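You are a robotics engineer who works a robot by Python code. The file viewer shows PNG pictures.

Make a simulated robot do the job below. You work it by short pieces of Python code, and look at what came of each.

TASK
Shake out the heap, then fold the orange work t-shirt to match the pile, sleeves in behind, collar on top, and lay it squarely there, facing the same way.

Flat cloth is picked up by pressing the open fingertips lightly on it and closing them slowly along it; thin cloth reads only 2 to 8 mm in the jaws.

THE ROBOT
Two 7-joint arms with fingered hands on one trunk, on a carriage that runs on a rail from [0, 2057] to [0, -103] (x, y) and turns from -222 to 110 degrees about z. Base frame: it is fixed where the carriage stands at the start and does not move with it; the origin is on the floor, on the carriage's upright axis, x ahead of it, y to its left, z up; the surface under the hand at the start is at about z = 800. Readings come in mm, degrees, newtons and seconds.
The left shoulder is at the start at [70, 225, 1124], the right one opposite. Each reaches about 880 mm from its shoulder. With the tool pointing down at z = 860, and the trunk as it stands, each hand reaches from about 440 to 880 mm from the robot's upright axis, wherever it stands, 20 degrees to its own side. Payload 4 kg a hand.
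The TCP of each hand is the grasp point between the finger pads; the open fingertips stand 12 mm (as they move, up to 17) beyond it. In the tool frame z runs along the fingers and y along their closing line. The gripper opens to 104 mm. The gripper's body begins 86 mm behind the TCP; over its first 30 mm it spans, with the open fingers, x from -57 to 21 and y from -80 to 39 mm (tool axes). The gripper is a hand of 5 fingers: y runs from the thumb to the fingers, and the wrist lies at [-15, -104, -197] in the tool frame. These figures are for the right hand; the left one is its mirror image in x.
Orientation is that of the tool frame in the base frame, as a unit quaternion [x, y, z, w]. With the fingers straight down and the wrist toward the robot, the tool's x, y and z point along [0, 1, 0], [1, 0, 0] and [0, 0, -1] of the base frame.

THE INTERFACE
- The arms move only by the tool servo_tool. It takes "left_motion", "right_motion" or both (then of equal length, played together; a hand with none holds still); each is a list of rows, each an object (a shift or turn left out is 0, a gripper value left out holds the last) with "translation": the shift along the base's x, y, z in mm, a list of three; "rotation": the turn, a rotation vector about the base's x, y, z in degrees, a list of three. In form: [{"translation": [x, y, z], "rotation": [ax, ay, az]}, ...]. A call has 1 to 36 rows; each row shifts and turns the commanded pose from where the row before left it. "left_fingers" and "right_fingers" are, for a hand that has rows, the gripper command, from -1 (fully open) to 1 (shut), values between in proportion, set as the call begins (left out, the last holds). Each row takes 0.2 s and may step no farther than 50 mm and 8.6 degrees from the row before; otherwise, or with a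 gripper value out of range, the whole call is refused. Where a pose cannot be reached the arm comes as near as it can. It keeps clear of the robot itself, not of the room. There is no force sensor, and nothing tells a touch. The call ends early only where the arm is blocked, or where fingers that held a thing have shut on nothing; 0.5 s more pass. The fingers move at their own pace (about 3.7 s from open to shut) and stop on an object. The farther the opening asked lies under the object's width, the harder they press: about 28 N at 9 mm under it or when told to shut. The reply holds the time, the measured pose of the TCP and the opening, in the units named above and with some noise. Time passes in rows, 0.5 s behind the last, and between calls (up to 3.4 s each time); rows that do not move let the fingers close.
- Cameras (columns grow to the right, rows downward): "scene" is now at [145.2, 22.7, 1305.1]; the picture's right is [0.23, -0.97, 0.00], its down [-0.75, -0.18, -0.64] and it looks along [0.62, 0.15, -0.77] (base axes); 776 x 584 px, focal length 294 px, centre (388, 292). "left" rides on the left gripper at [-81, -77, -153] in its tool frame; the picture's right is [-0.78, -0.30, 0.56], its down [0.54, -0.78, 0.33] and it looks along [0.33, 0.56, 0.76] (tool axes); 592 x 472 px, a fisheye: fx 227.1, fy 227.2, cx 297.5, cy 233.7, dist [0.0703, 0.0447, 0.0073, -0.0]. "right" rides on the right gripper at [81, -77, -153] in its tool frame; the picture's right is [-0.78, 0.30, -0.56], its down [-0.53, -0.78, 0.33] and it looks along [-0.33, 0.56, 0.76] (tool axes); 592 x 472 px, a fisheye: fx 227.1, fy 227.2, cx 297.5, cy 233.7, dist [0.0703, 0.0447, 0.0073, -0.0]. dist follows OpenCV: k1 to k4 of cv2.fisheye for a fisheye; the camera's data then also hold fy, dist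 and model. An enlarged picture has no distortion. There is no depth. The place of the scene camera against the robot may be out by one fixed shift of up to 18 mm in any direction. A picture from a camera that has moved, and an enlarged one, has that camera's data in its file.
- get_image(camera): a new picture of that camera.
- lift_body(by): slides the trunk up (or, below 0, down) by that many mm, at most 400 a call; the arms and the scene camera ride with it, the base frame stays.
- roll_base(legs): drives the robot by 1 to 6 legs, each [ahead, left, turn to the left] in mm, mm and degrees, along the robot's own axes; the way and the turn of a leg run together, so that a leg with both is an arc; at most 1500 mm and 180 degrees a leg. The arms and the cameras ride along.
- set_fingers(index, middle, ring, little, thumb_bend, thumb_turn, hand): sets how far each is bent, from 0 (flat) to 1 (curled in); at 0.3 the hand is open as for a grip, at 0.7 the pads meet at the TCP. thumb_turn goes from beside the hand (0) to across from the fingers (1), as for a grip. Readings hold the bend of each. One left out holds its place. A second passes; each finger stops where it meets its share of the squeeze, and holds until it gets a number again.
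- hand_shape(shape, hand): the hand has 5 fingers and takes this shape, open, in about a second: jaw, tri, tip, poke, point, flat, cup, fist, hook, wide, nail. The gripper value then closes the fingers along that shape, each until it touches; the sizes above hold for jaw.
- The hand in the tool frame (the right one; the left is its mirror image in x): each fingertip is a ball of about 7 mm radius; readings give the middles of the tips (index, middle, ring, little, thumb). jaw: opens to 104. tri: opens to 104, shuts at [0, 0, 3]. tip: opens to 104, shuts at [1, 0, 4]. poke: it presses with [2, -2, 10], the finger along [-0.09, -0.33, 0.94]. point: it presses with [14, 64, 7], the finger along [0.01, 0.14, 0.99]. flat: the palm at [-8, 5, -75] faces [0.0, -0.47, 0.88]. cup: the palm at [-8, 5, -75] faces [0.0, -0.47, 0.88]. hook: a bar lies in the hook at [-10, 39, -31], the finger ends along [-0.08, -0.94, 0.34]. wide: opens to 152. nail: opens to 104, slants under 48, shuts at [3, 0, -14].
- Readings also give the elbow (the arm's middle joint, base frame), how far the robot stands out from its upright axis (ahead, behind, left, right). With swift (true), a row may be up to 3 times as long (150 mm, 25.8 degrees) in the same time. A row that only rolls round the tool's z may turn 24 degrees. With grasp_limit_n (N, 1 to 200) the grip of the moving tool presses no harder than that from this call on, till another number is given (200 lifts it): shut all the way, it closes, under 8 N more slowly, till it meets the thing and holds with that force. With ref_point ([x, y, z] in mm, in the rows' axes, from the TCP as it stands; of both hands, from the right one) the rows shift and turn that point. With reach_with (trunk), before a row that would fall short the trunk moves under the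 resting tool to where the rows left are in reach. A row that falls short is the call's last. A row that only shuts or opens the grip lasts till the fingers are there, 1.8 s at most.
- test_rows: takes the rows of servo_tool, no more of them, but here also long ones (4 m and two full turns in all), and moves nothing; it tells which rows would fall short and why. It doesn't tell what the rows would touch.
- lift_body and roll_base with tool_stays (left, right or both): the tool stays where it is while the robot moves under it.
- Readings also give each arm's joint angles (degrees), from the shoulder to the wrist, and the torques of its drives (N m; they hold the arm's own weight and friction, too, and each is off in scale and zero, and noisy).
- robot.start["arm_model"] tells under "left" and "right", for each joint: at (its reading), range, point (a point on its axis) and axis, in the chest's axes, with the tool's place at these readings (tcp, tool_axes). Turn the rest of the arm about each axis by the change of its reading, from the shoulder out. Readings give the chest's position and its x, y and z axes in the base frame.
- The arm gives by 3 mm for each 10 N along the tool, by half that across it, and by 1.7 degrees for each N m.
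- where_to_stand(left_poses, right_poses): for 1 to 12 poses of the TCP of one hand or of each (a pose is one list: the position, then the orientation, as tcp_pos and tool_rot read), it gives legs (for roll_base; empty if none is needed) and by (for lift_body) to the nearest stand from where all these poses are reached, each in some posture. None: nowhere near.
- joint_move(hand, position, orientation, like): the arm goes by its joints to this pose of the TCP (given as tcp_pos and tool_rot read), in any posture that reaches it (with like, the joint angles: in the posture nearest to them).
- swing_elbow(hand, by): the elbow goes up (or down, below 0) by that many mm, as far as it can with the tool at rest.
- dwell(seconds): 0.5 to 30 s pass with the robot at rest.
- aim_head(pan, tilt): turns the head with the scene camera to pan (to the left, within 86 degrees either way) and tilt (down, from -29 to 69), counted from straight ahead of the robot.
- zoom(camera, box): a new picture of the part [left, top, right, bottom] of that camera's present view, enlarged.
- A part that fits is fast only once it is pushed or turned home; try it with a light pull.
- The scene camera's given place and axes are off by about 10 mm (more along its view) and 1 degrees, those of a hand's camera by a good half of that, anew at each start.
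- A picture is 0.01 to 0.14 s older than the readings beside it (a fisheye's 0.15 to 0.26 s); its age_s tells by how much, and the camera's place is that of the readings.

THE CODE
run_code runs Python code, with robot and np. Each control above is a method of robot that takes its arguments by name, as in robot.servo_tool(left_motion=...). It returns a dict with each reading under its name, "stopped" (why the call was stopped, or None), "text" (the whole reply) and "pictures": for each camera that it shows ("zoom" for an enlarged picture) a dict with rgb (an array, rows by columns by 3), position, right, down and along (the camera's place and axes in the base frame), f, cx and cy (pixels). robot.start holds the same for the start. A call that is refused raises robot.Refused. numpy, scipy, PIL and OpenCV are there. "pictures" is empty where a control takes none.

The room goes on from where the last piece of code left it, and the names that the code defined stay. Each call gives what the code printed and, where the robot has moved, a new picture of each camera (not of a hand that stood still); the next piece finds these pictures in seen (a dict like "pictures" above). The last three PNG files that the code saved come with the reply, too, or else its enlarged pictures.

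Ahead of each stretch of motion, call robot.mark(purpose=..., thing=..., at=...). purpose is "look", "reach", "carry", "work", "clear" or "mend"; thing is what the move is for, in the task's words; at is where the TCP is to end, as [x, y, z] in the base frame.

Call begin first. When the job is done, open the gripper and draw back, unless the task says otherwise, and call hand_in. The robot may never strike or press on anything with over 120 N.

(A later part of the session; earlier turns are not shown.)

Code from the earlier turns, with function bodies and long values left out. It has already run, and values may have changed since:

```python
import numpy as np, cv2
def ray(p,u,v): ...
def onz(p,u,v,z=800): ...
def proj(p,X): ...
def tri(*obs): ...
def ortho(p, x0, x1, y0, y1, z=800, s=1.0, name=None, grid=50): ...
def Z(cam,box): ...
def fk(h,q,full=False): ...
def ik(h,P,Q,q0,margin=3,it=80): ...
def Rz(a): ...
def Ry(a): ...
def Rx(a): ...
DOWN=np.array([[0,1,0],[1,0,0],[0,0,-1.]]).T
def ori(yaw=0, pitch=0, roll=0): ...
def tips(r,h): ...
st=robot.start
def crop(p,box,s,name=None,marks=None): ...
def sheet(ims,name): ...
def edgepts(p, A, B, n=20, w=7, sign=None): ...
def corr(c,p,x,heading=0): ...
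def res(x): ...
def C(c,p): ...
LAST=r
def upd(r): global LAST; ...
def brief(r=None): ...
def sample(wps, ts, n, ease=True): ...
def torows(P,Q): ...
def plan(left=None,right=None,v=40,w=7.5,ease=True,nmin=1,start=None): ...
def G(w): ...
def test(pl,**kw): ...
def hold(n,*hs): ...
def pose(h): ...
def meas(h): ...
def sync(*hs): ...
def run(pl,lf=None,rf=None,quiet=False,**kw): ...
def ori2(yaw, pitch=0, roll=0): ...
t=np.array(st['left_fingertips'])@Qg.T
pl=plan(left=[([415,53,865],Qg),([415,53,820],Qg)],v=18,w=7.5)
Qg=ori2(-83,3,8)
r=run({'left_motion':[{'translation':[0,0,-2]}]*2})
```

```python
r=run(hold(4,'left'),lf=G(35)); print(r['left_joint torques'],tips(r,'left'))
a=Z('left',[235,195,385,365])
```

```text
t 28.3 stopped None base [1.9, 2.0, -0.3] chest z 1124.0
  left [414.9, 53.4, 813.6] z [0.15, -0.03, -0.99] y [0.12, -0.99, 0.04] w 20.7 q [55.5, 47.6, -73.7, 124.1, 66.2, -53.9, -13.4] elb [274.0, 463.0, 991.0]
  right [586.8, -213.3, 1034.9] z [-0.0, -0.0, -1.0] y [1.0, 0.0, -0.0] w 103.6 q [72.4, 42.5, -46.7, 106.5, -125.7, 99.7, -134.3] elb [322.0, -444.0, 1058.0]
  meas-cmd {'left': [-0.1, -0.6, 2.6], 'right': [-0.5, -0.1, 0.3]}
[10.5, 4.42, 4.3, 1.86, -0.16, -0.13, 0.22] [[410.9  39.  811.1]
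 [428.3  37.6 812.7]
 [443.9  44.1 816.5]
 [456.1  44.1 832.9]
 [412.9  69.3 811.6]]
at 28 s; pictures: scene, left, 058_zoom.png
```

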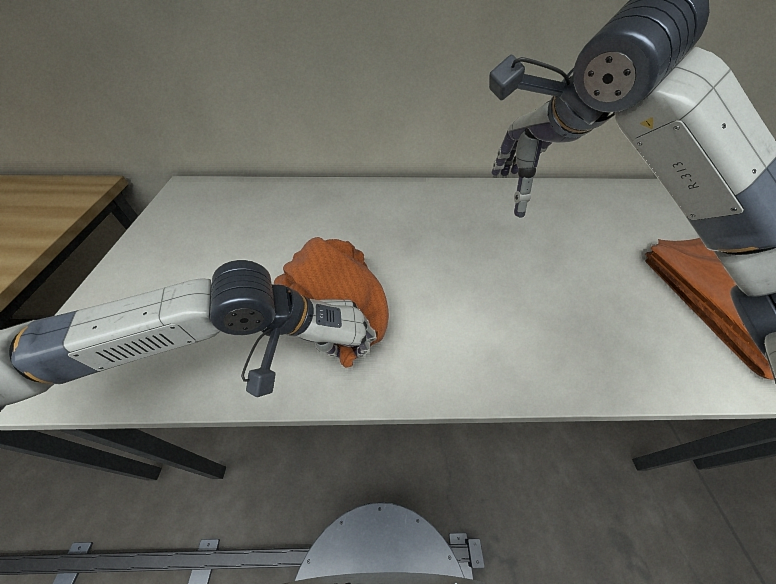

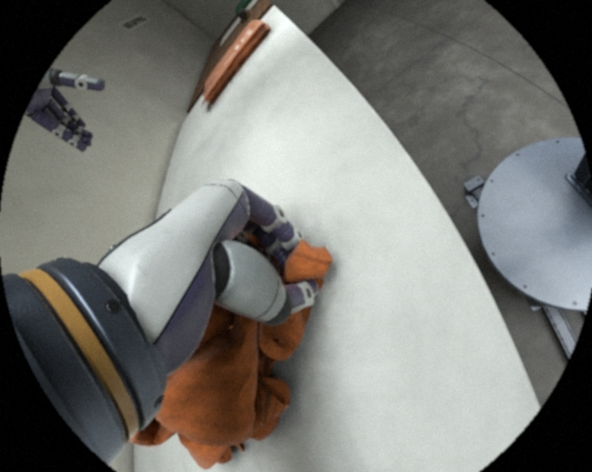

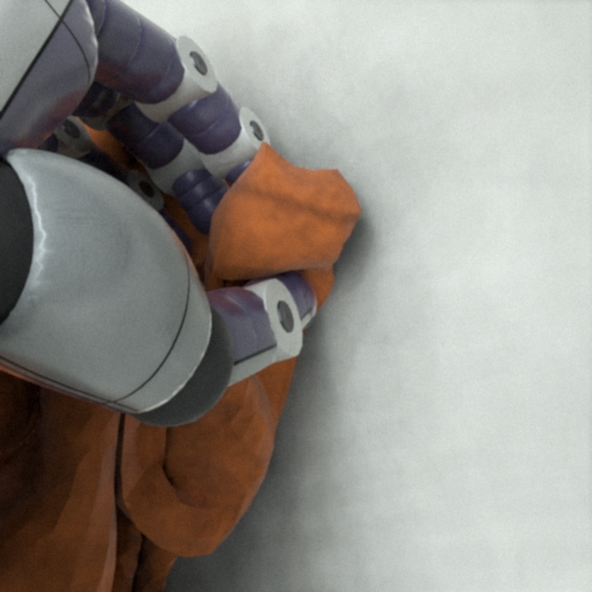

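```python
r=run(hold(4,'left'),lf=1); print(r['left_fingertips'])
robot.mark(purpose='work',thing='orange work t-shirt (lift out of the heap)',at=[440,50,960])
r=run(plan(left=[([420,54,870],Qg),([440,50,960],ori2(-70,10,5))],v=25))
print(r['left_fingertips'])
a=Z('left',[235,195,385,365])
```

```text
t 29.9 stopped None base [1.9, 2.0, -0.3] chest z 1124.0
  left [415.7, 53.5, 814.6] z [0.15, -0.03, -0.99] y [0.12, -0.99, 0.05] w 7.0 q [55.6, 47.6, -73.6, 124.1, 66.3, -53.9, -13.4] elb [274.0, 463.0, 991.0]
  right [586.9, -213.4, 1034.8] z [-0.0, -0.0, -1.0] y [1.0, 0.0, -0.0] w 103.6 q [72.4, 42.5, -46.7, 106.5, -125.7, 99.7, -134.3] elb [322.0, -444.0, 1058.0]
  meas-cmd {'left': [0.7, -0.5, 3.6], 'right': [-0.4, -0.2, 0.2]}
[[-13.8, 8.0, 3.2], [9.9, 10.0, 3.4], [27.5, 7.1, 1.3], [41.7, 8.3, -11.7], [-3.9, -5.9, 0.4]]
t 32.0 stopped None base [1.9, 2.0, -0.3] chest z 1123.9
  left [440.1, 50.1, 960.2] z [0.13, -0.12, -0.98] y [0.34, -0.93, 0.16] w 2.2 q [68.6, 48.3, -62.4, 127.9, 76.5, -61.8, 5.2] elb [296.0, 467.0, 1045.0]
  right [587.4, -213.4, 1034.5] z [-0.0, -0.0, -1.0] y [1.0, 0.0, -0.0] w 103.6 q [72.4, 42.5, -46.7, 106.5, -125.7, 99.7, -134.3] elb [322.0, -444.0, 1058.0]
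  meas-cmd {'left': [0.1, 0.1, 0.2], 'right': [0.1, -0.2, -0.1]}
[[-5.0, 9.1, 4.2], [12.1, 9.4, 3.9], [26.8, 2.4, -0.1], [42.5, 4.5, -13.1], [0.4, -4.8, 0.4]]
at 32 s; pictures: scene, left, 062_zoom.png
```

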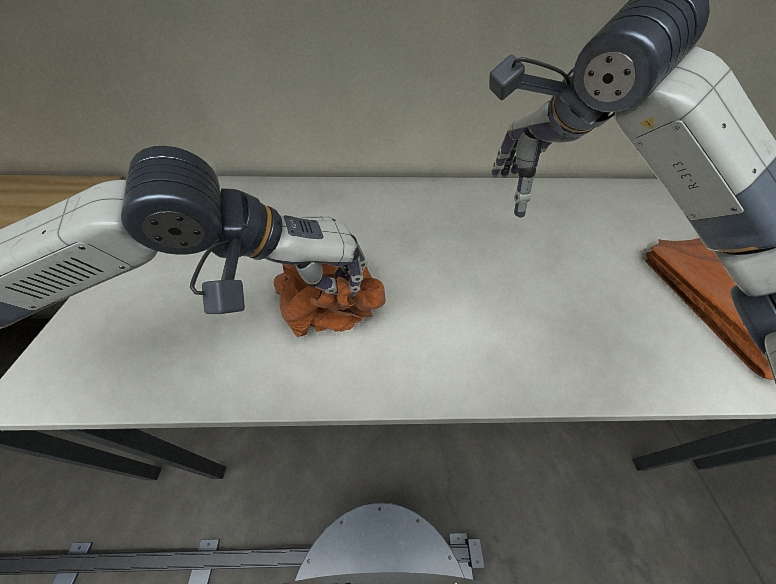

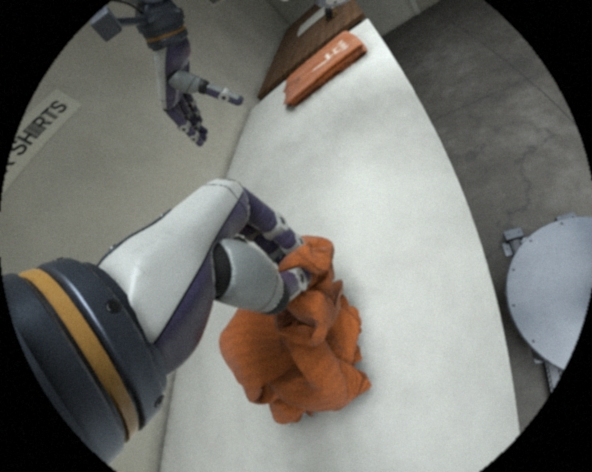

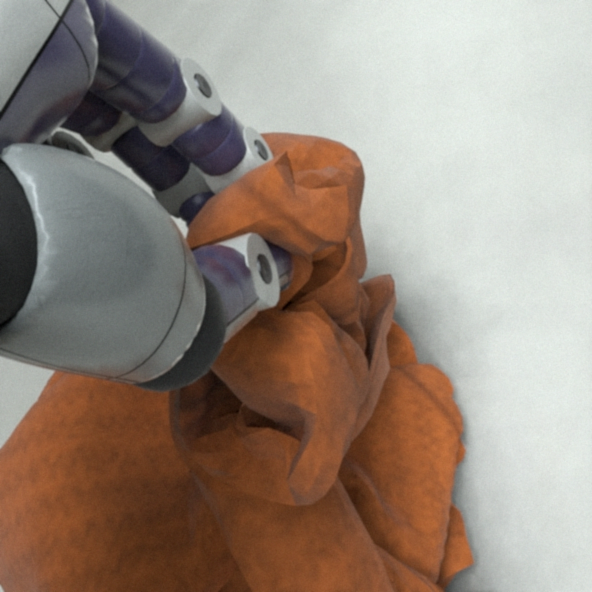

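```python
def lift(by,**kw):
    z0=LAST['chest position'][2]; r=upd(robot.lift_body(by=by,**kw)); sync(); return r
robot.mark(purpose='work',thing='orange work t-shirt (lift and shake out)',at=[580,90,1660])
r=lift(300); brief()
pl=plan(left=[([520,70,1450],ori2(-55,30,0)),([580,90,1660],ori2(-45,55,0))],v=40)
test(pl)
```

```text
t 36.6 stopped None base [1.9, 2.0, -0.3] chest z 1424.0
  left [440.3, 50.8, 1258.9] z [0.13, -0.12, -0.98] y [0.34, -0.93, 0.16] w 1.9 q [68.4, 48.5, -62.5, 128.0, 76.4, -61.6, 5.1] elb [295.0, 468.0, 1345.0]
  right [587.9, -213.4, 1334.1] z [-0.0, -0.0, -1.0] y [1.0, 0.0, -0.0] w 103.6 q [72.3, 42.5, -46.6, 106.5, -125.8, 99.7, -134.4] elb [322.0, -444.0, 1358.0]
11 rows: every row is in reach
left fingertips at the last pose, as now bent (base frame): [[582.0, 78.0, 1666.0], [595.0, 92.0, 1667.0], [600.0, 108.0, 1663.0], [604.0, 125.0, 1672.0], [580.0, 91.0, 1657.0]]
at 37 s; pictures: scene, right, left
```

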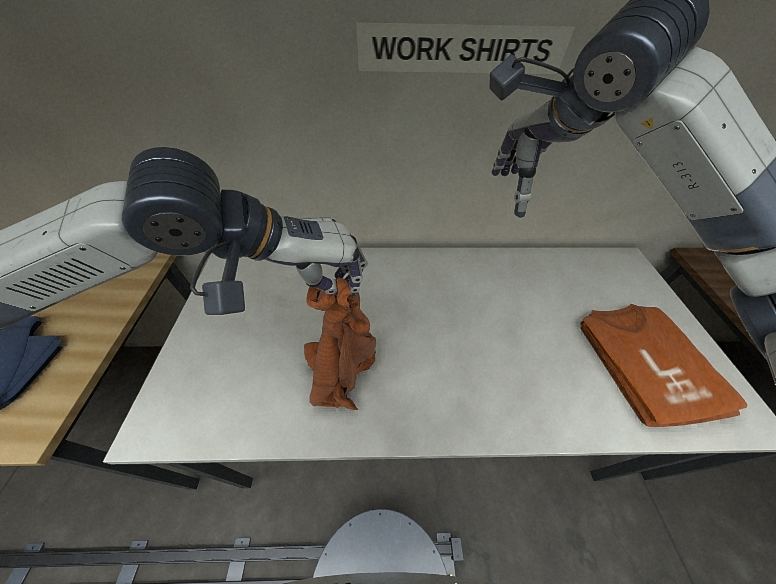

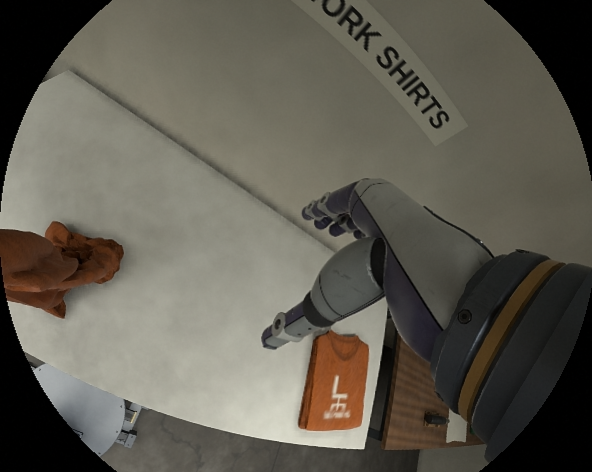

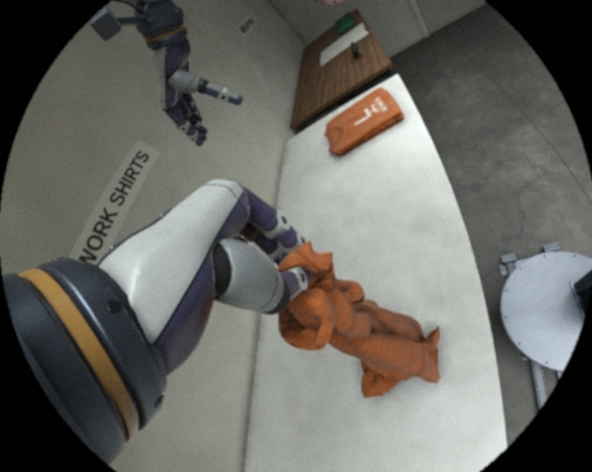

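```python
PS=C('scene',Z('scene',[570,290,760,435])); PR=C('right',Z('right',[285,320,385,440])); SCN2=robot.get_image(camera='scene')['pictures']['scene']
sheet([ortho(PS,320,760,-1020,-600,z=830,s=1.7),ortho(PR,320,760,-1020,-600,z=830,s=1.7)],'a.png')
r=run(pl)
upd(robot.aim_head(pan=8,tilt=32))
```

```text
t 39.7 stopped None base [1.9, 2.0, -0.3] chest z 1424.3
  left [580.6, 89.5, 1661.3] z [0.58, -0.58, -0.57] y [0.4, -0.4, 0.82] w 1.5 q [91.2, 41.5, -40.9, 101.0, 75.9, -49.6, 18.2] elb [333.0, 441.0, 1445.0]
  right [587.7, -213.6, 1334.8] z [-0.0, -0.0, -1.0] y [1.0, 0.0, -0.0] w 103.6 q [72.3, 42.5, -46.6, 106.5, -125.8, 99.7, -134.4] elb [322.0, -444.0, 1358.0]
  meas-cmd {'left': [0.6, -0.5, 1.3], 'right': [-0.2, -0.2, 0.7]}
at 41 s; pictures: scene, left, a.png
```

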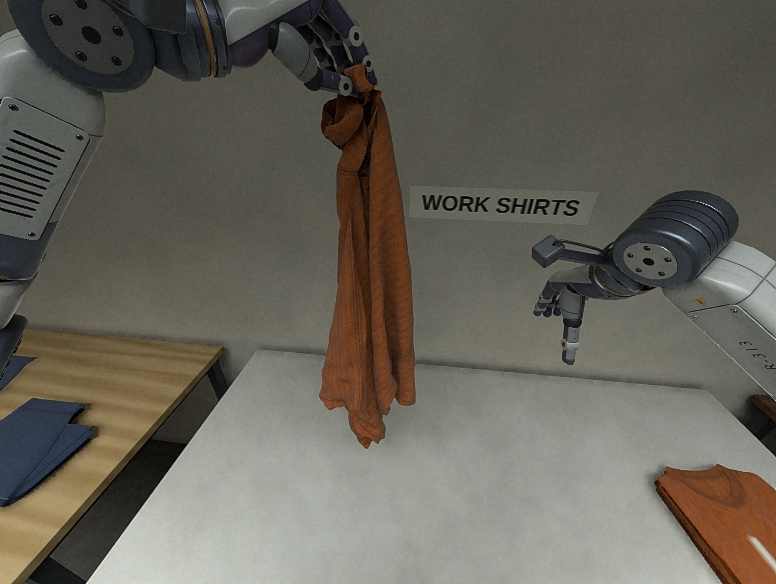

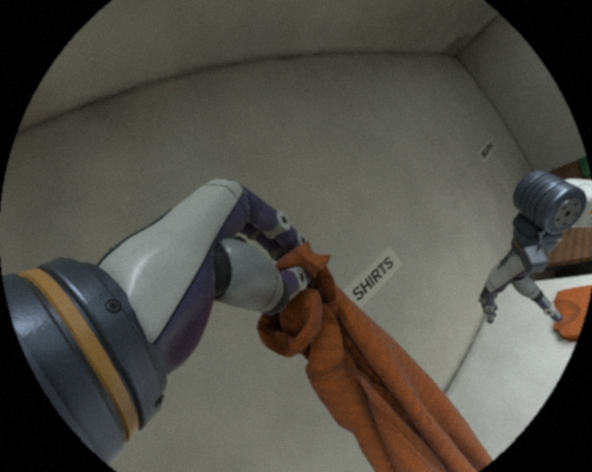

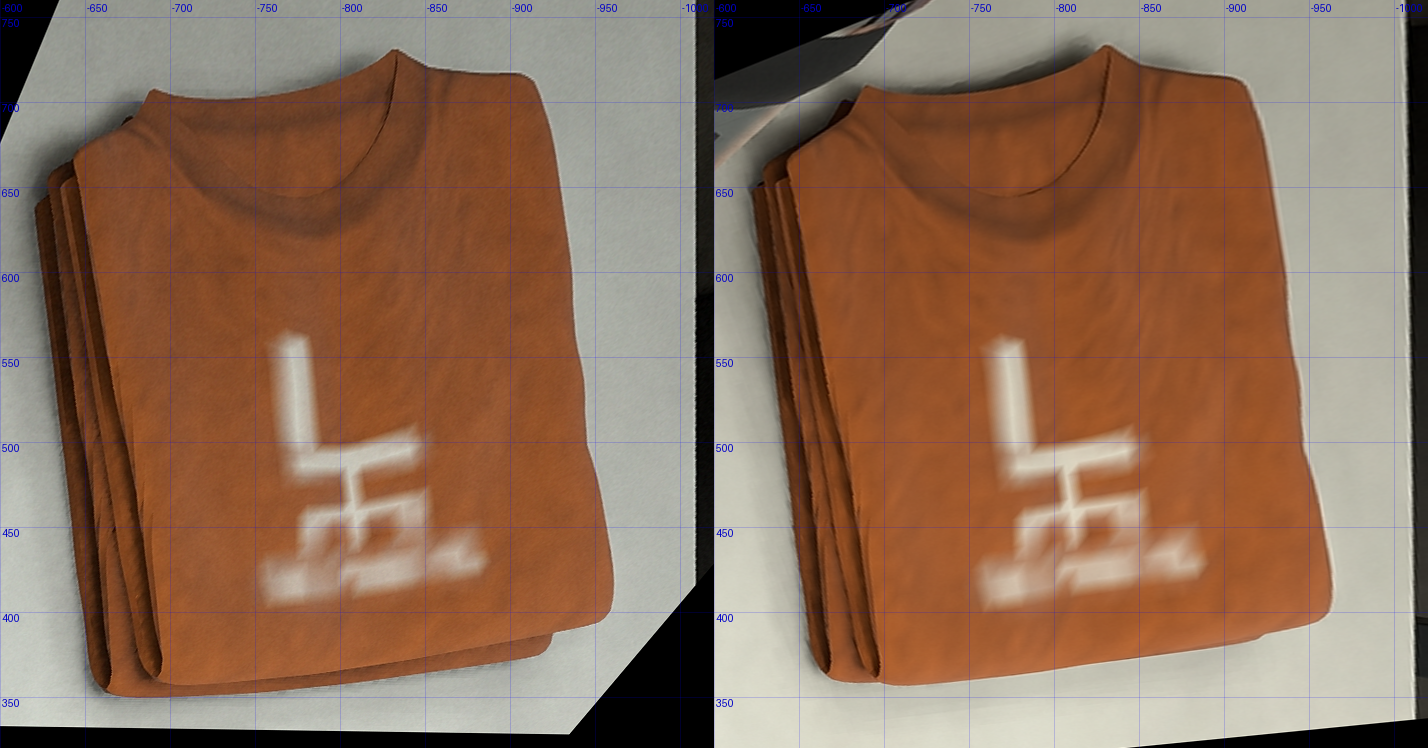

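```python
h1=C('scene',Z('scene',[280,50,440,200])); h2=C('scene',Z('scene',[280,170,450,320])); h3=C('scene',Z('scene',[280,300,460,455]))
```

```text
at 44 s; pictures: 073_zoom.png, 074_zoom.png, 075_zoom.png
```

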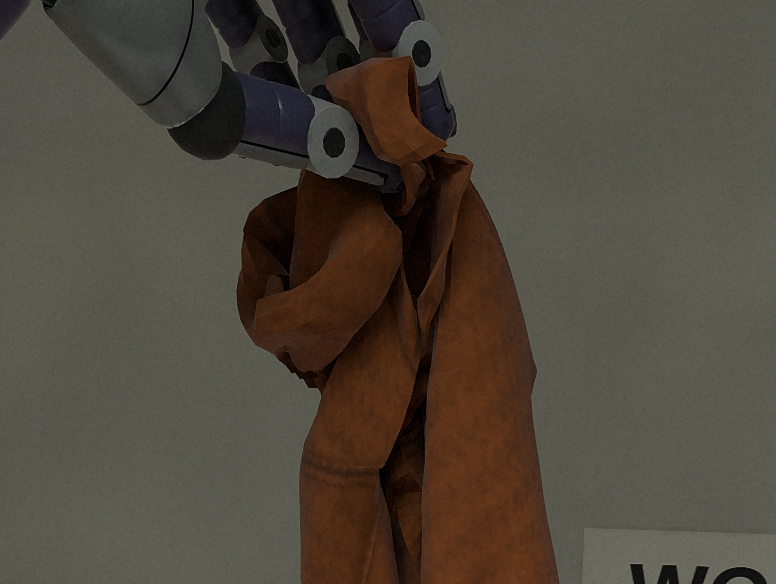

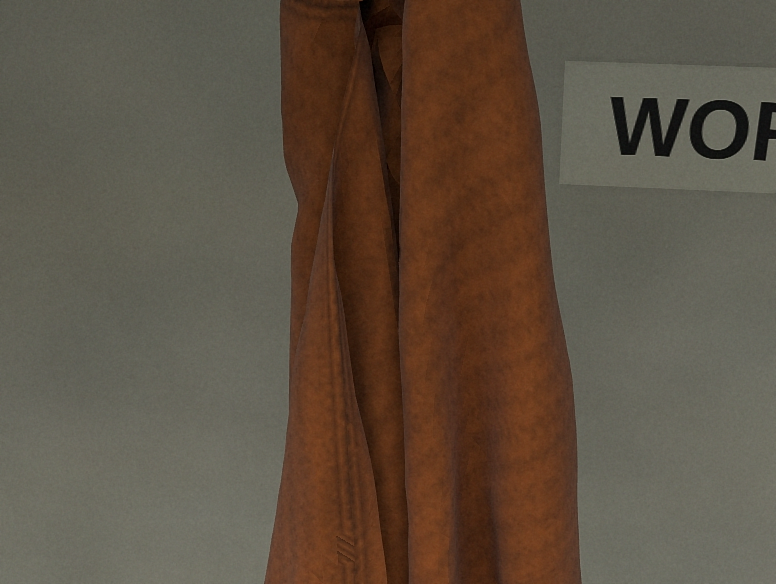

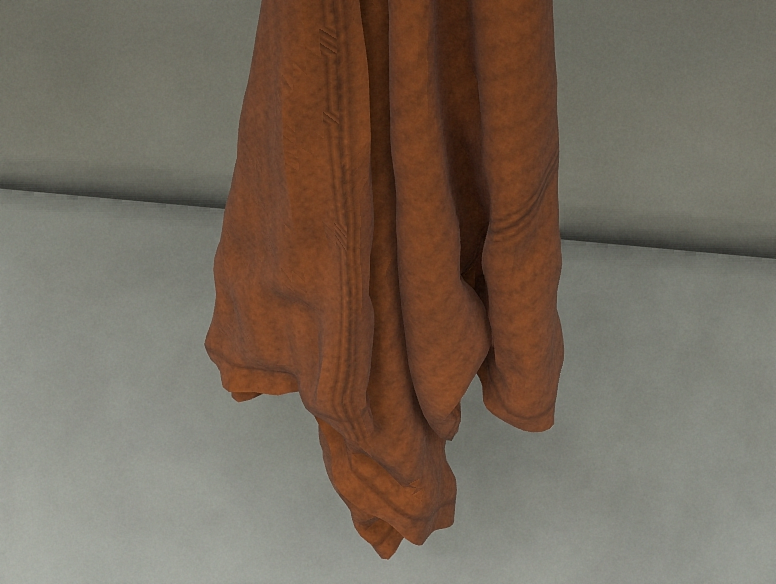

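```python
g=robot.get_image(camera='right'); h4=C('left',Z('left',[250,230,420,400])); h5=C('right',Z('right',[0,110,200,330]))
```

```text
at 44 s; pictures: 077_zoom.png, 078_zoom.png
```

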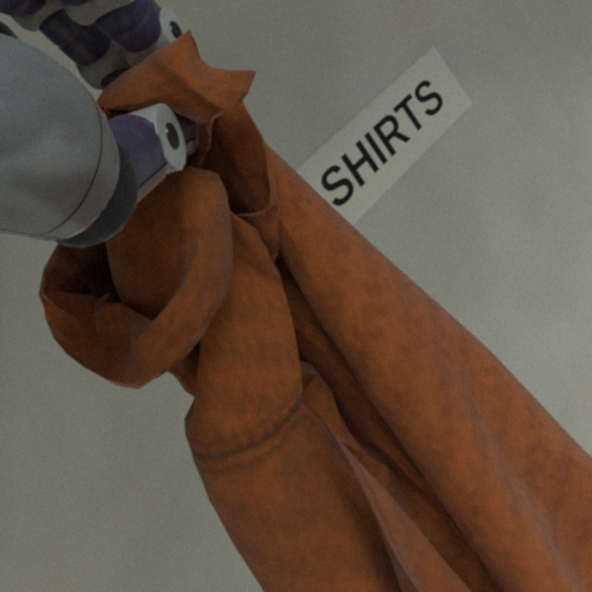

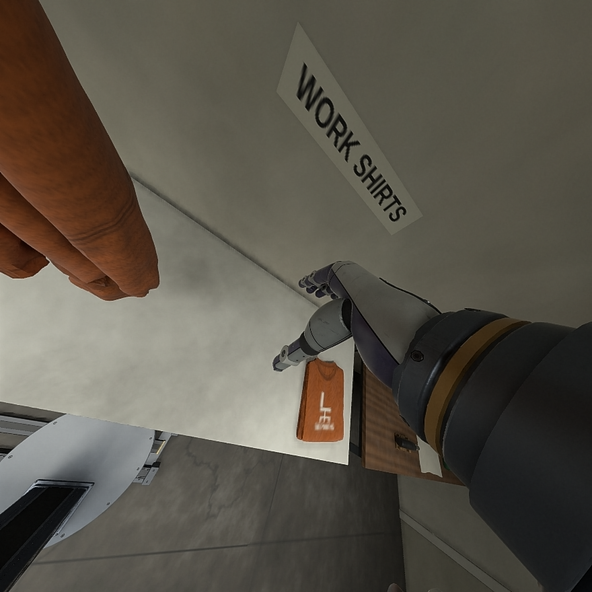

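```python
h6=C('right',Z('right',[30,110,150,240]))
print('sleeve end',tri((h3,548,430),(h5,158,287)))
print('armhole',tri((h3,520,215),(h5,100,237)))
print('lowest',tri((h3,387,558),(h5,105,300)))
print('armpit',tri((h1,380,470),(h4,303,397)))
def onx(p,u,v,x):
    d=ray(p,u,v); o=np.array(p['position']); return o+d*(x-o[0])/d[0]
print(onx(h3,387,558,580),onx(h3,360,440,540),onx(h3,520,215,560))
```

```text
sleeve end (array([ 600.6,    4.5, 1080.2]), [5.6, 5.6])
armhole (array([ 583.9,   22.6, 1254.7]), [0.5, 0.5])
lowest (array([ 546.9,   84.8, 1014. ]), [3.1, 3.1])
armpit (array([ 596.6,   98.7, 1568.1]), [0.5, 0.5])
[580.   93.9 962. ] [ 540.    97.1 1130.9] [ 560.    21.6 1276.7]
at 44 s; pictures: 079_zoom.png
```

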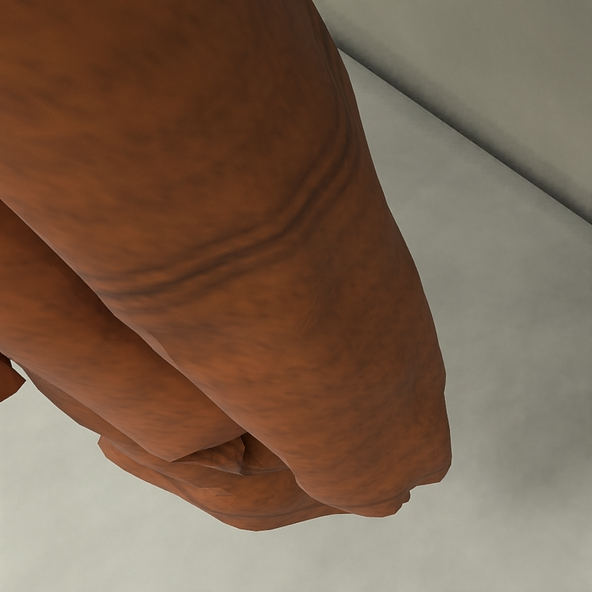

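```python
def frame(z,y):
    z=np.array(z,float);z/=np.linalg.norm(z);y=np.array(y,float);y-=z*(y@z);y/=np.linalg.norm(y);return np.array([np.cross(y,z),y,z]).T
QsR=frame([0,1,0],[1,0,0])
pl=plan(left=[([530,80,1665],ori2(-100,55,0))],right=[([520,-170,1300],QsR)],v=30,w=6)
test(pl)
```

```text
16 rows: every row is in reach
left fingertips at the last pose, as now bent (base frame): [[521.0, 72.0, 1671.0], [538.0, 67.0, 1672.0], [556.0, 74.0, 1668.0], [573.0, 81.0, 1676.0], [531.0, 81.0, 1662.0]]
right fingertips at the last pose, as now bent (base frame): [[577.0, -167.0, 1306.0], [578.0, -166.0, 1289.0], [578.0, -170.0, 1272.0], [576.0, -189.0, 1257.0], [460.0, -168.0, 1300.0]]
at 44 s; pictures: scene
```

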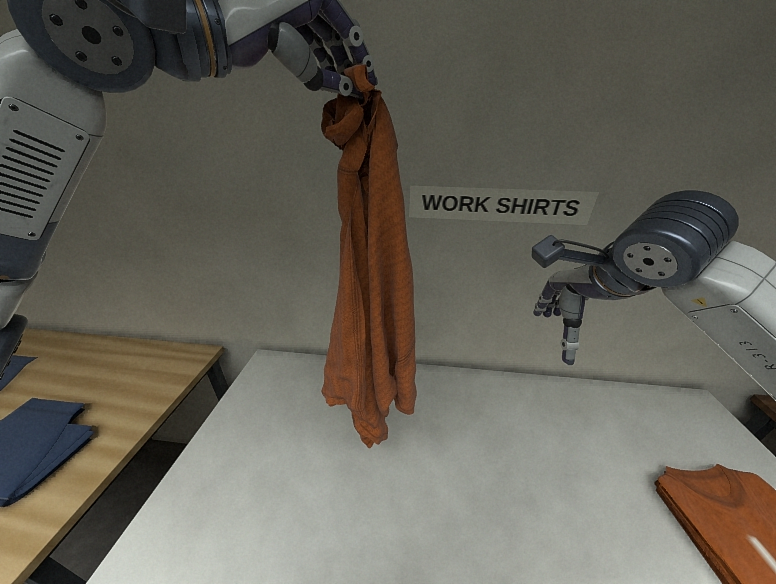

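```python
robot.mark(purpose='reach',thing='orange work t-shirt (other shoulder)',at=[520,-170,1300])
r=run(pl)
```

```text
t 47.4 stopped None base [1.9, 2.0, -0.3] chest z 1422.5
  left [529.5, 79.3, 1666.3] z [-0.15, -0.81, -0.57] y [-0.11, -0.56, 0.82] w 0.7 q [90.4, 21.5, -25.0, 62.5, 130.9, -83.9, -36.1] elb [389.0, 342.0, 1443.0]
  right [519.4, -170.1, 1300.5] z [-0.0, 1.0, -0.0] y [1.0, -0.0, -0.0] w 103.6 q [8.2, 40.8, -2.2, 113.2, -74.9, 41.4, -142.1] elb [127.0, -446.0, 1170.0]
  meas-cmd {'left': [-0.5, -0.7, 1.3], 'right': [-0.6, -0.1, 0.6]}
at 48 s; pictures: scene, right, left
```

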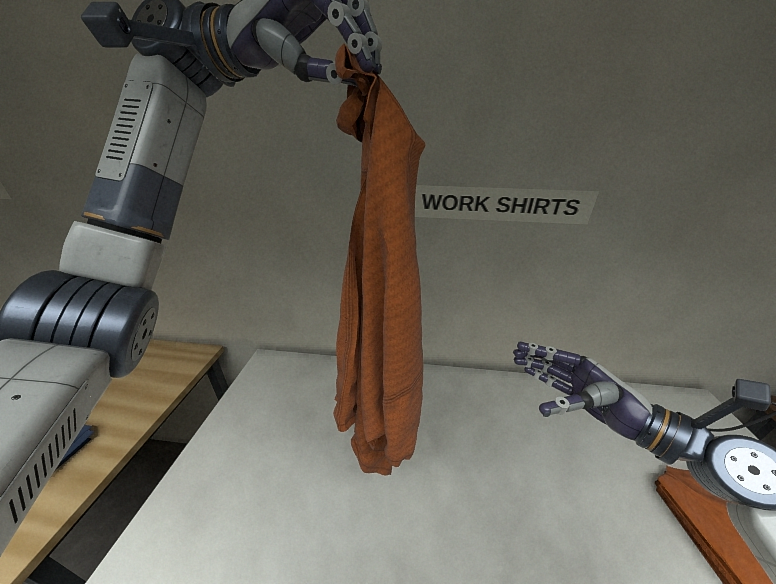

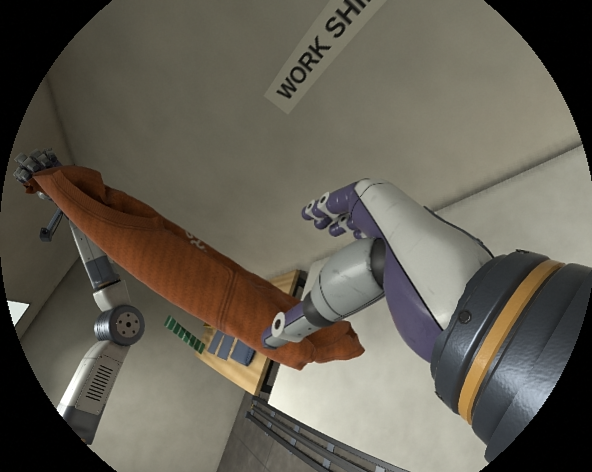

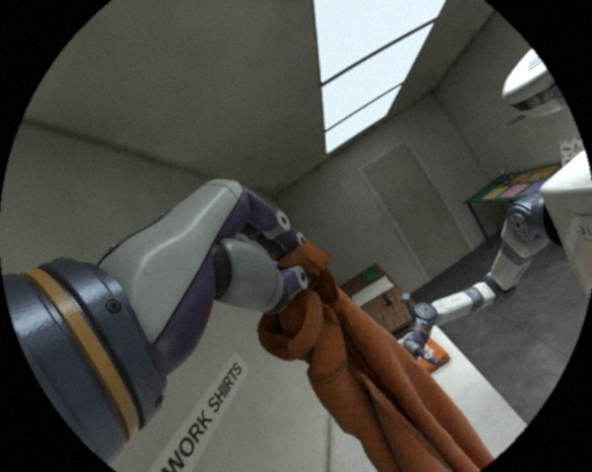

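```python
k1=C('right',Z('right',[140,200,300,360])); k2=C('scene',Z('scene',[330,300,460,430])); k3=C('right',Z('right',[45,160,175,270]))
```

```text
at 51 s; pictures: 084_zoom.png, 085_zoom.png, 086_zoom.png
```

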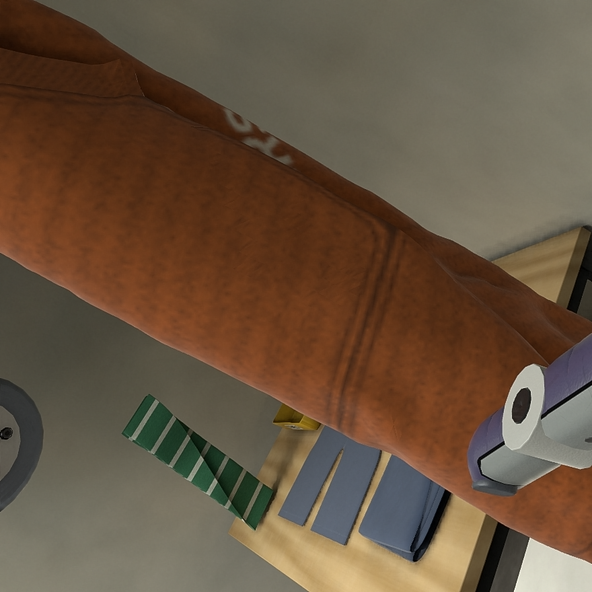

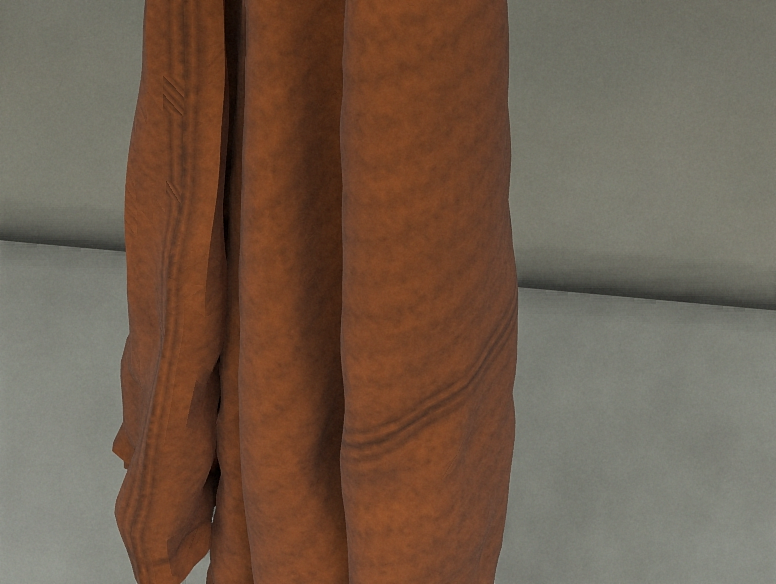

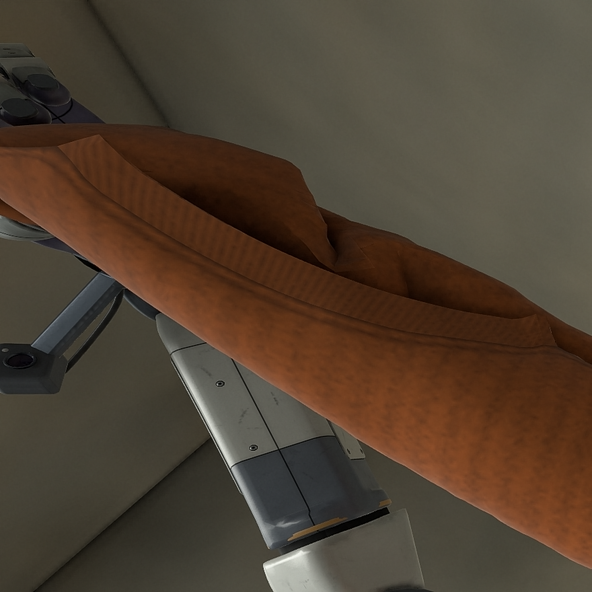

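```python
def curve_tri(pa,A,pb,B):
    B=np.array(B,float); Bd=np.vstack([np.linspace(B[i],B[i+1],40) for i in range(len(B)-1)]); out=[]
    for a in A:
        best=min(((tri((pa,*a),(pb,*b)),b) for b in Bd),key=lambda t:t[0][1][0]); out.append(best[0][0]); print(a,best[0],best[1])
    return np.array(out)
c=curve_tri(k1,[(385,228),(372,280),(355,340),(343,400),(338,425)],k2,[(347,445),(400,428),(468,385),(517,315),(535,270)])
# points on the shoulder seam along rays, for several depths
for uv in [(140,100),(260,160),(385,228)]:
    o=k1['position'];d=ray(k1,*uv); print(uv,[ (o+d*(y-o[1])/d[1]).round(0).tolist() for y in (10,25,40,55)])
for uv in [(510,50),(515,300)]:
    print([onx(k2,*uv,x).round(0).tolist() for x in (490,520,550)])
```

```text
(385, 228) (array([ 539.4,  -16.4, 1308.1]), [11.8, 11.8]) [535. 270.]
(372, 280) (array([ 523.8,  -14.7, 1309.3]), [1.9, 1.9]) [535. 270.]
(355, 340) (array([ 501.3,   -7.4, 1303.9]), [0.1, 0.1]) [512.  322.2]
(343, 400) (array([ 479.9,    8.9, 1292.7]), [0.0, 0.0]) [457.5 391.6]
(338, 425) (array([ 471.5,   23.8, 1285.9]), [0.1, 0.1]) [408.7 422.5]
(140, 100) [[555.0, 10.0, 1431.0], [560.0, 25.0, 1433.0], [565.0, 40.0, 1436.0], [571.0, 55.0, 1438.0]]
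(260, 160) [[557.0, 10.0, 1377.0], [562.0, 25.0, 1377.0], [568.0, 40.0, 1377.0], [573.0, 55.0, 1377.0]]
(385, 228) [[557.0, 10.0, 1311.0], [562.0, 25.0, 1308.0], [568.0, 40.0, 1305.0], [573.0, 55.0, 1302.0]]
[[490.0, 1.0, 1420.0], [520.0, 0.0, 1400.0], [550.0, -1.0, 1379.0]]
[[490.0, -7.0, 1325.0], [520.0, -9.0, 1296.0], [550.0, -10.0, 1266.0]]
at 51 s; pictures: none, as the robot has not moved
```

```python
QsR=Rz(28)@frame([0,1,0],[1,0,0])
for yaw,pos in((-122,[470,30,1660]),):
    pl=plan(left=[(pos,ori2(yaw,52,0))],right=[([500,-170,1335],QsR)],v=20,w=5)
    test(pl)
    q,e=ik('left',np.array(pos)-[0,0,1423],ori2(yaw,52,0),LAST['left_joint angles']); print(q,e)
    q,e=ik('right',np.array([450,-55,1335])-[0,0,1423],QsR,LAST['right_joint angles']); print(q,e)
```

```text
6 rows: every row is in reach
left fingertips at the last pose, as now bent (base frame): [[459.0, 25.0, 1666.0], [473.0, 16.0, 1666.0], [492.0, 15.0, 1662.0], [510.0, 14.0, 1672.0], [471.0, 31.0, 1657.0]]
right fingertips at the last pose, as now bent (base frame): [[549.0, -140.0, 1341.0], [549.0, -139.0, 1324.0], [551.0, -142.0, 1307.0], [558.0, -160.0, 1292.0], [446.0, -196.0, 1335.0]]
[ 92.5  11.3 -25.9  57.9 139.1 -95.2 -37.9] 0.11184560215143022
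[  23.6   34.7  -17.4  113.1  -67.5   56.  -142.7] 0.01602546418935051
at 51 s; pictures: scene
```

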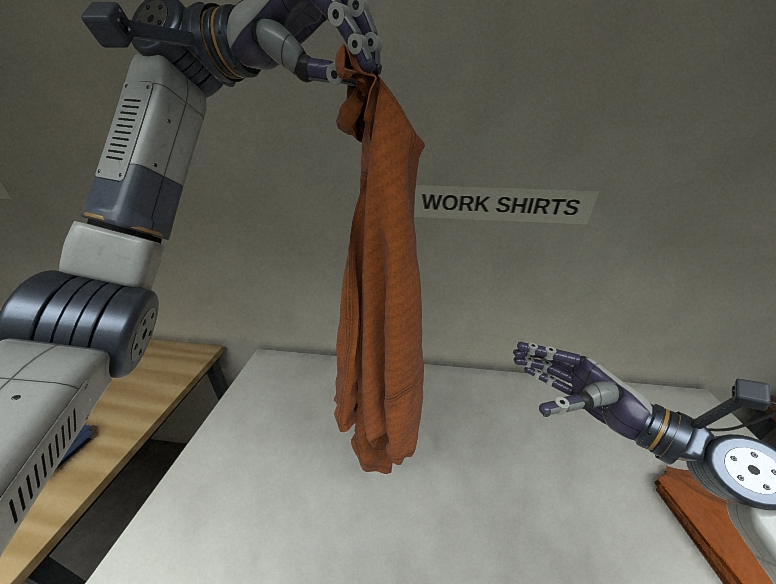

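```python
QsR=Rz(42)@frame([0,1,0],[1,0,0])
robot.mark(purpose='reach',thing='orange work t-shirt (other shoulder)',at=[516,-140,1318])
pl=plan(left=[([470,30,1660],ori2(-122,52,0))],right=[([516,-140,1318],QsR)],v=14,w=4.5)
r=run(pl,rf=G(70))
```

```text
t 53.0 stopped None base [1.9, 2.0, -0.3] chest z 1423.4
  left [470.0, 30.2, 1661.1] z [-0.42, -0.67, -0.61] y [-0.33, -0.52, 0.79] w 0.7 q [92.6, 11.2, -25.9, 57.7, 139.5, -95.3, -37.9] elb [404.0, 283.0, 1457.0]
  right [515.2, -140.8, 1318.7] z [-0.67, 0.74, 0.0] y [0.74, 0.67, 0.0] w 68.1 q [38.1, 30.9, -16.4, 80.4, -54.4, 85.9, -158.9] elb [267.0, -395.0, 1204.0]
  meas-cmd {'left': [0.0, 0.2, 1.1], 'right': [-0.8, -0.8, 0.7]}
at 53 s; pictures: scene, right, left
```

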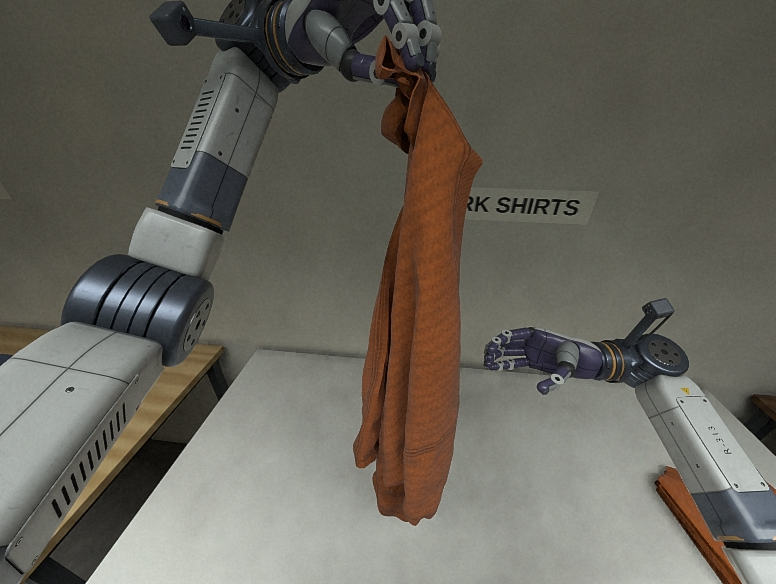

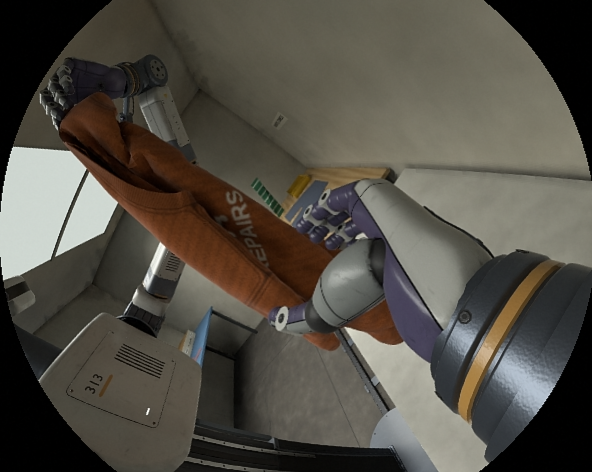

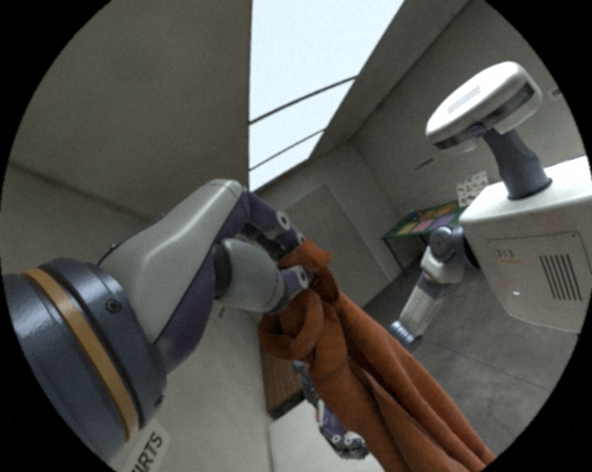

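```python
k1=C('right',Z('right',[180,180,340,340])); k2=C('scene',Z('scene',[365,360,495,480]))
```

```text
at 55 s; pictures: 091_zoom.png, 092_zoom.png
```

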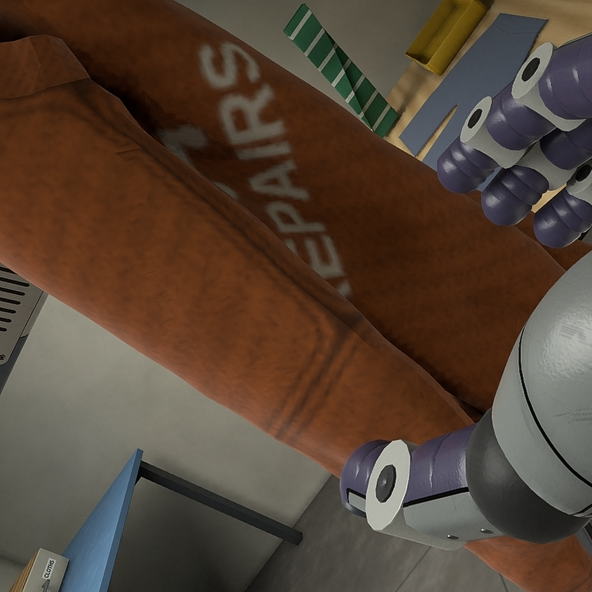

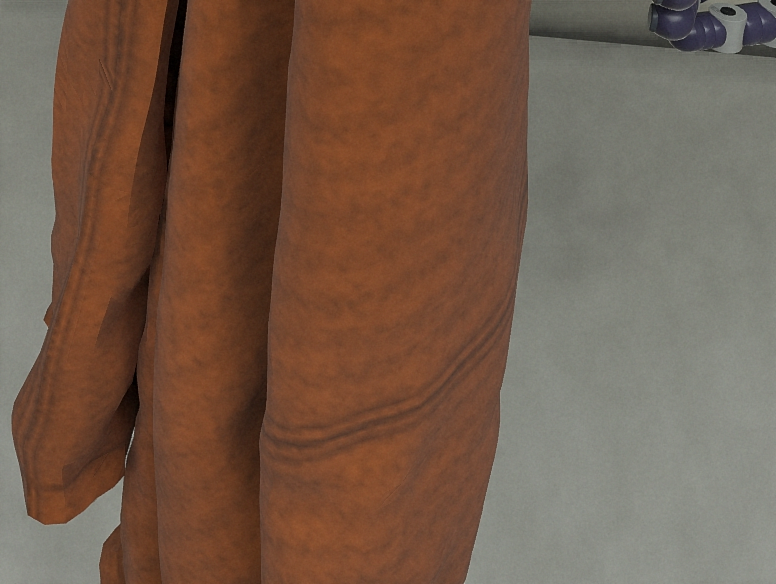

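```python
c=curve_tri(k1,[(345,328),(322,365),(300,400),(280,432)],k2,[(270,445),(330,435),(420,405),(470,358),(508,315),(520,270)])
print(k1['position'])
for uv in [(88,80),(220,205),(345,328)]:
    o=k1['position'];d=ray(k1,*uv); print(uv,[ (o+d*(y-o[1])/d[1]).round(0).tolist() for y in (-65,-50,-35)])
for uv in [(528,20),(520,270)]:
    print([onx(k2,*uv,x).round(0).tolist() for x in (420,450,480)])
```

```text
(345, 328) (array([ 454.7,  -49.6, 1294.7]), [13.3, 13.3]) [520. 270.]
(322, 365) (array([ 444.3,  -51. , 1298.2]), [6.5, 6.5]) [520. 270.]
(300, 400) (array([ 434.7,  -52.8, 1301.7]), [0.3, 0.3]) [520. 270.]
(280, 432) (array([ 394.9,   -5.8, 1283.1]), [0.0, 0.0]) [332.3 434.2]
[ 556.4 -305.4 1395.4]
(88, 80) [[499.0, -65.0, 1420.0], [496.0, -50.0, 1422.0], [492.0, -35.0, 1424.0]]
(220, 205) [[487.0, -65.0, 1368.0], [483.0, -50.0, 1366.0], [478.0, -35.0, 1365.0]]
(345, 328) [[472.0, -65.0, 1309.0], [467.0, -50.0, 1303.0], [462.0, -35.0, 1298.0]]
[[420.0, -40.0, 1404.0], [450.0, -47.0, 1376.0], [480.0, -53.0, 1347.0]]
[[420.0, -49.0, 1321.0], [450.0, -57.0, 1281.0], [480.0, -64.0, 1242.0]]
at 55 s; pictures: none, as the robot has not moved
```

```python
robot.mark(purpose='reach',thing='orange work t-shirt (other shoulder)',at=[442,-47,1320])
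r=run(plan(right=[([442,-47,1320],QsR)],v=22))
a=Z('right',[200,170,380,380])
```

```text
t 56.2 stopped None base [1.9, 2.0, -0.3] chest z 1423.4
  left [470.1, 29.2, 1661.0] z [-0.42, -0.67, -0.61] y [-0.33, -0.52, 0.79] w 0.7 q [92.6, 11.1, -25.9, 57.6, 139.4, -95.2, -38.0] elb [404.0, 282.0, 1456.0]
  right [441.0, -46.9, 1319.6] z [-0.67, 0.74, 0.0] y [0.74, 0.67, 0.0] w 68.1 q [28.6, 28.7, -19.8, 102.8, -61.2, 70.9, -150.1] elb [231.0, -382.0, 1168.0]
  meas-cmd {'left': [0.1, -0.8, 1.0], 'right': [-1.0, 0.1, -0.4]}
at 56 s; pictures: scene, right, 094_zoom.png
```

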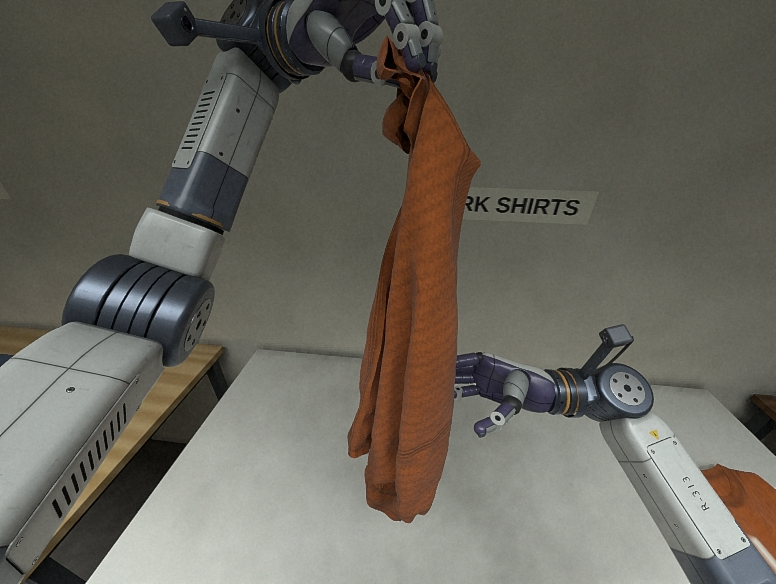

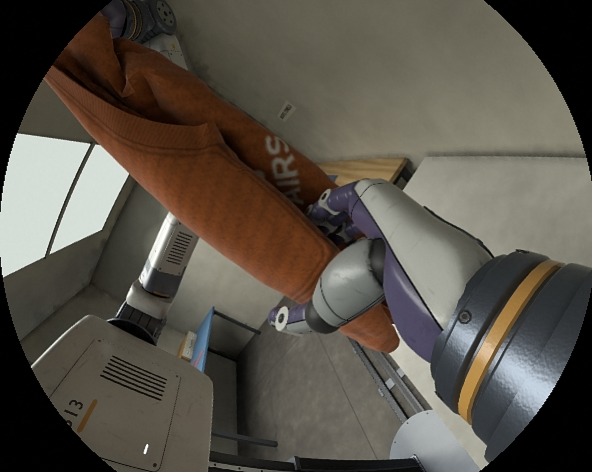

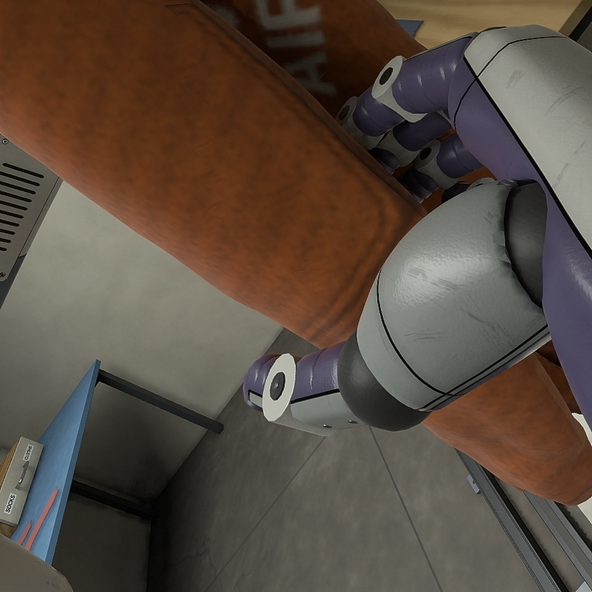

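```python
r=run({'right_motion':[{'translation':[-1,2,0]}]*3+[{'translation':[0,0,0]}]*8},rf=1); print(r['right_fingertips'])
a=Z('right',[200,170,380,380])
```

```text
t 60.9 stopped None base [1.9, 2.0, -0.3] chest z 1423.4
  left [470.2, 29.2, 1661.0] z [-0.42, -0.67, -0.61] y [-0.33, -0.52, 0.79] w 0.7 q [92.6, 11.1, -25.9, 57.6, 139.4, -95.2, -38.0] elb [404.0, 282.0, 1456.0]
  right [438.6, -41.2, 1320.3] z [-0.67, 0.74, 0.0] y [0.74, 0.67, 0.0] w 0.0 q [28.5, 28.4, -20.3, 103.5, -61.8, 70.1, -149.6] elb [231.0, -380.0, 1166.0]
  meas-cmd {'left': [0.2, -0.8, 1.0], 'right': [-0.4, -0.2, 0.3]}
[[6.4, 5.8, 4.2], [-10.7, 2.6, 3.6], [-27.3, 0.8, 0.9], [-43.0, 2.9, -12.1], [0.6, -10.7, 2.9]]
at 61 s; pictures: scene, right, 097_zoom.png
```

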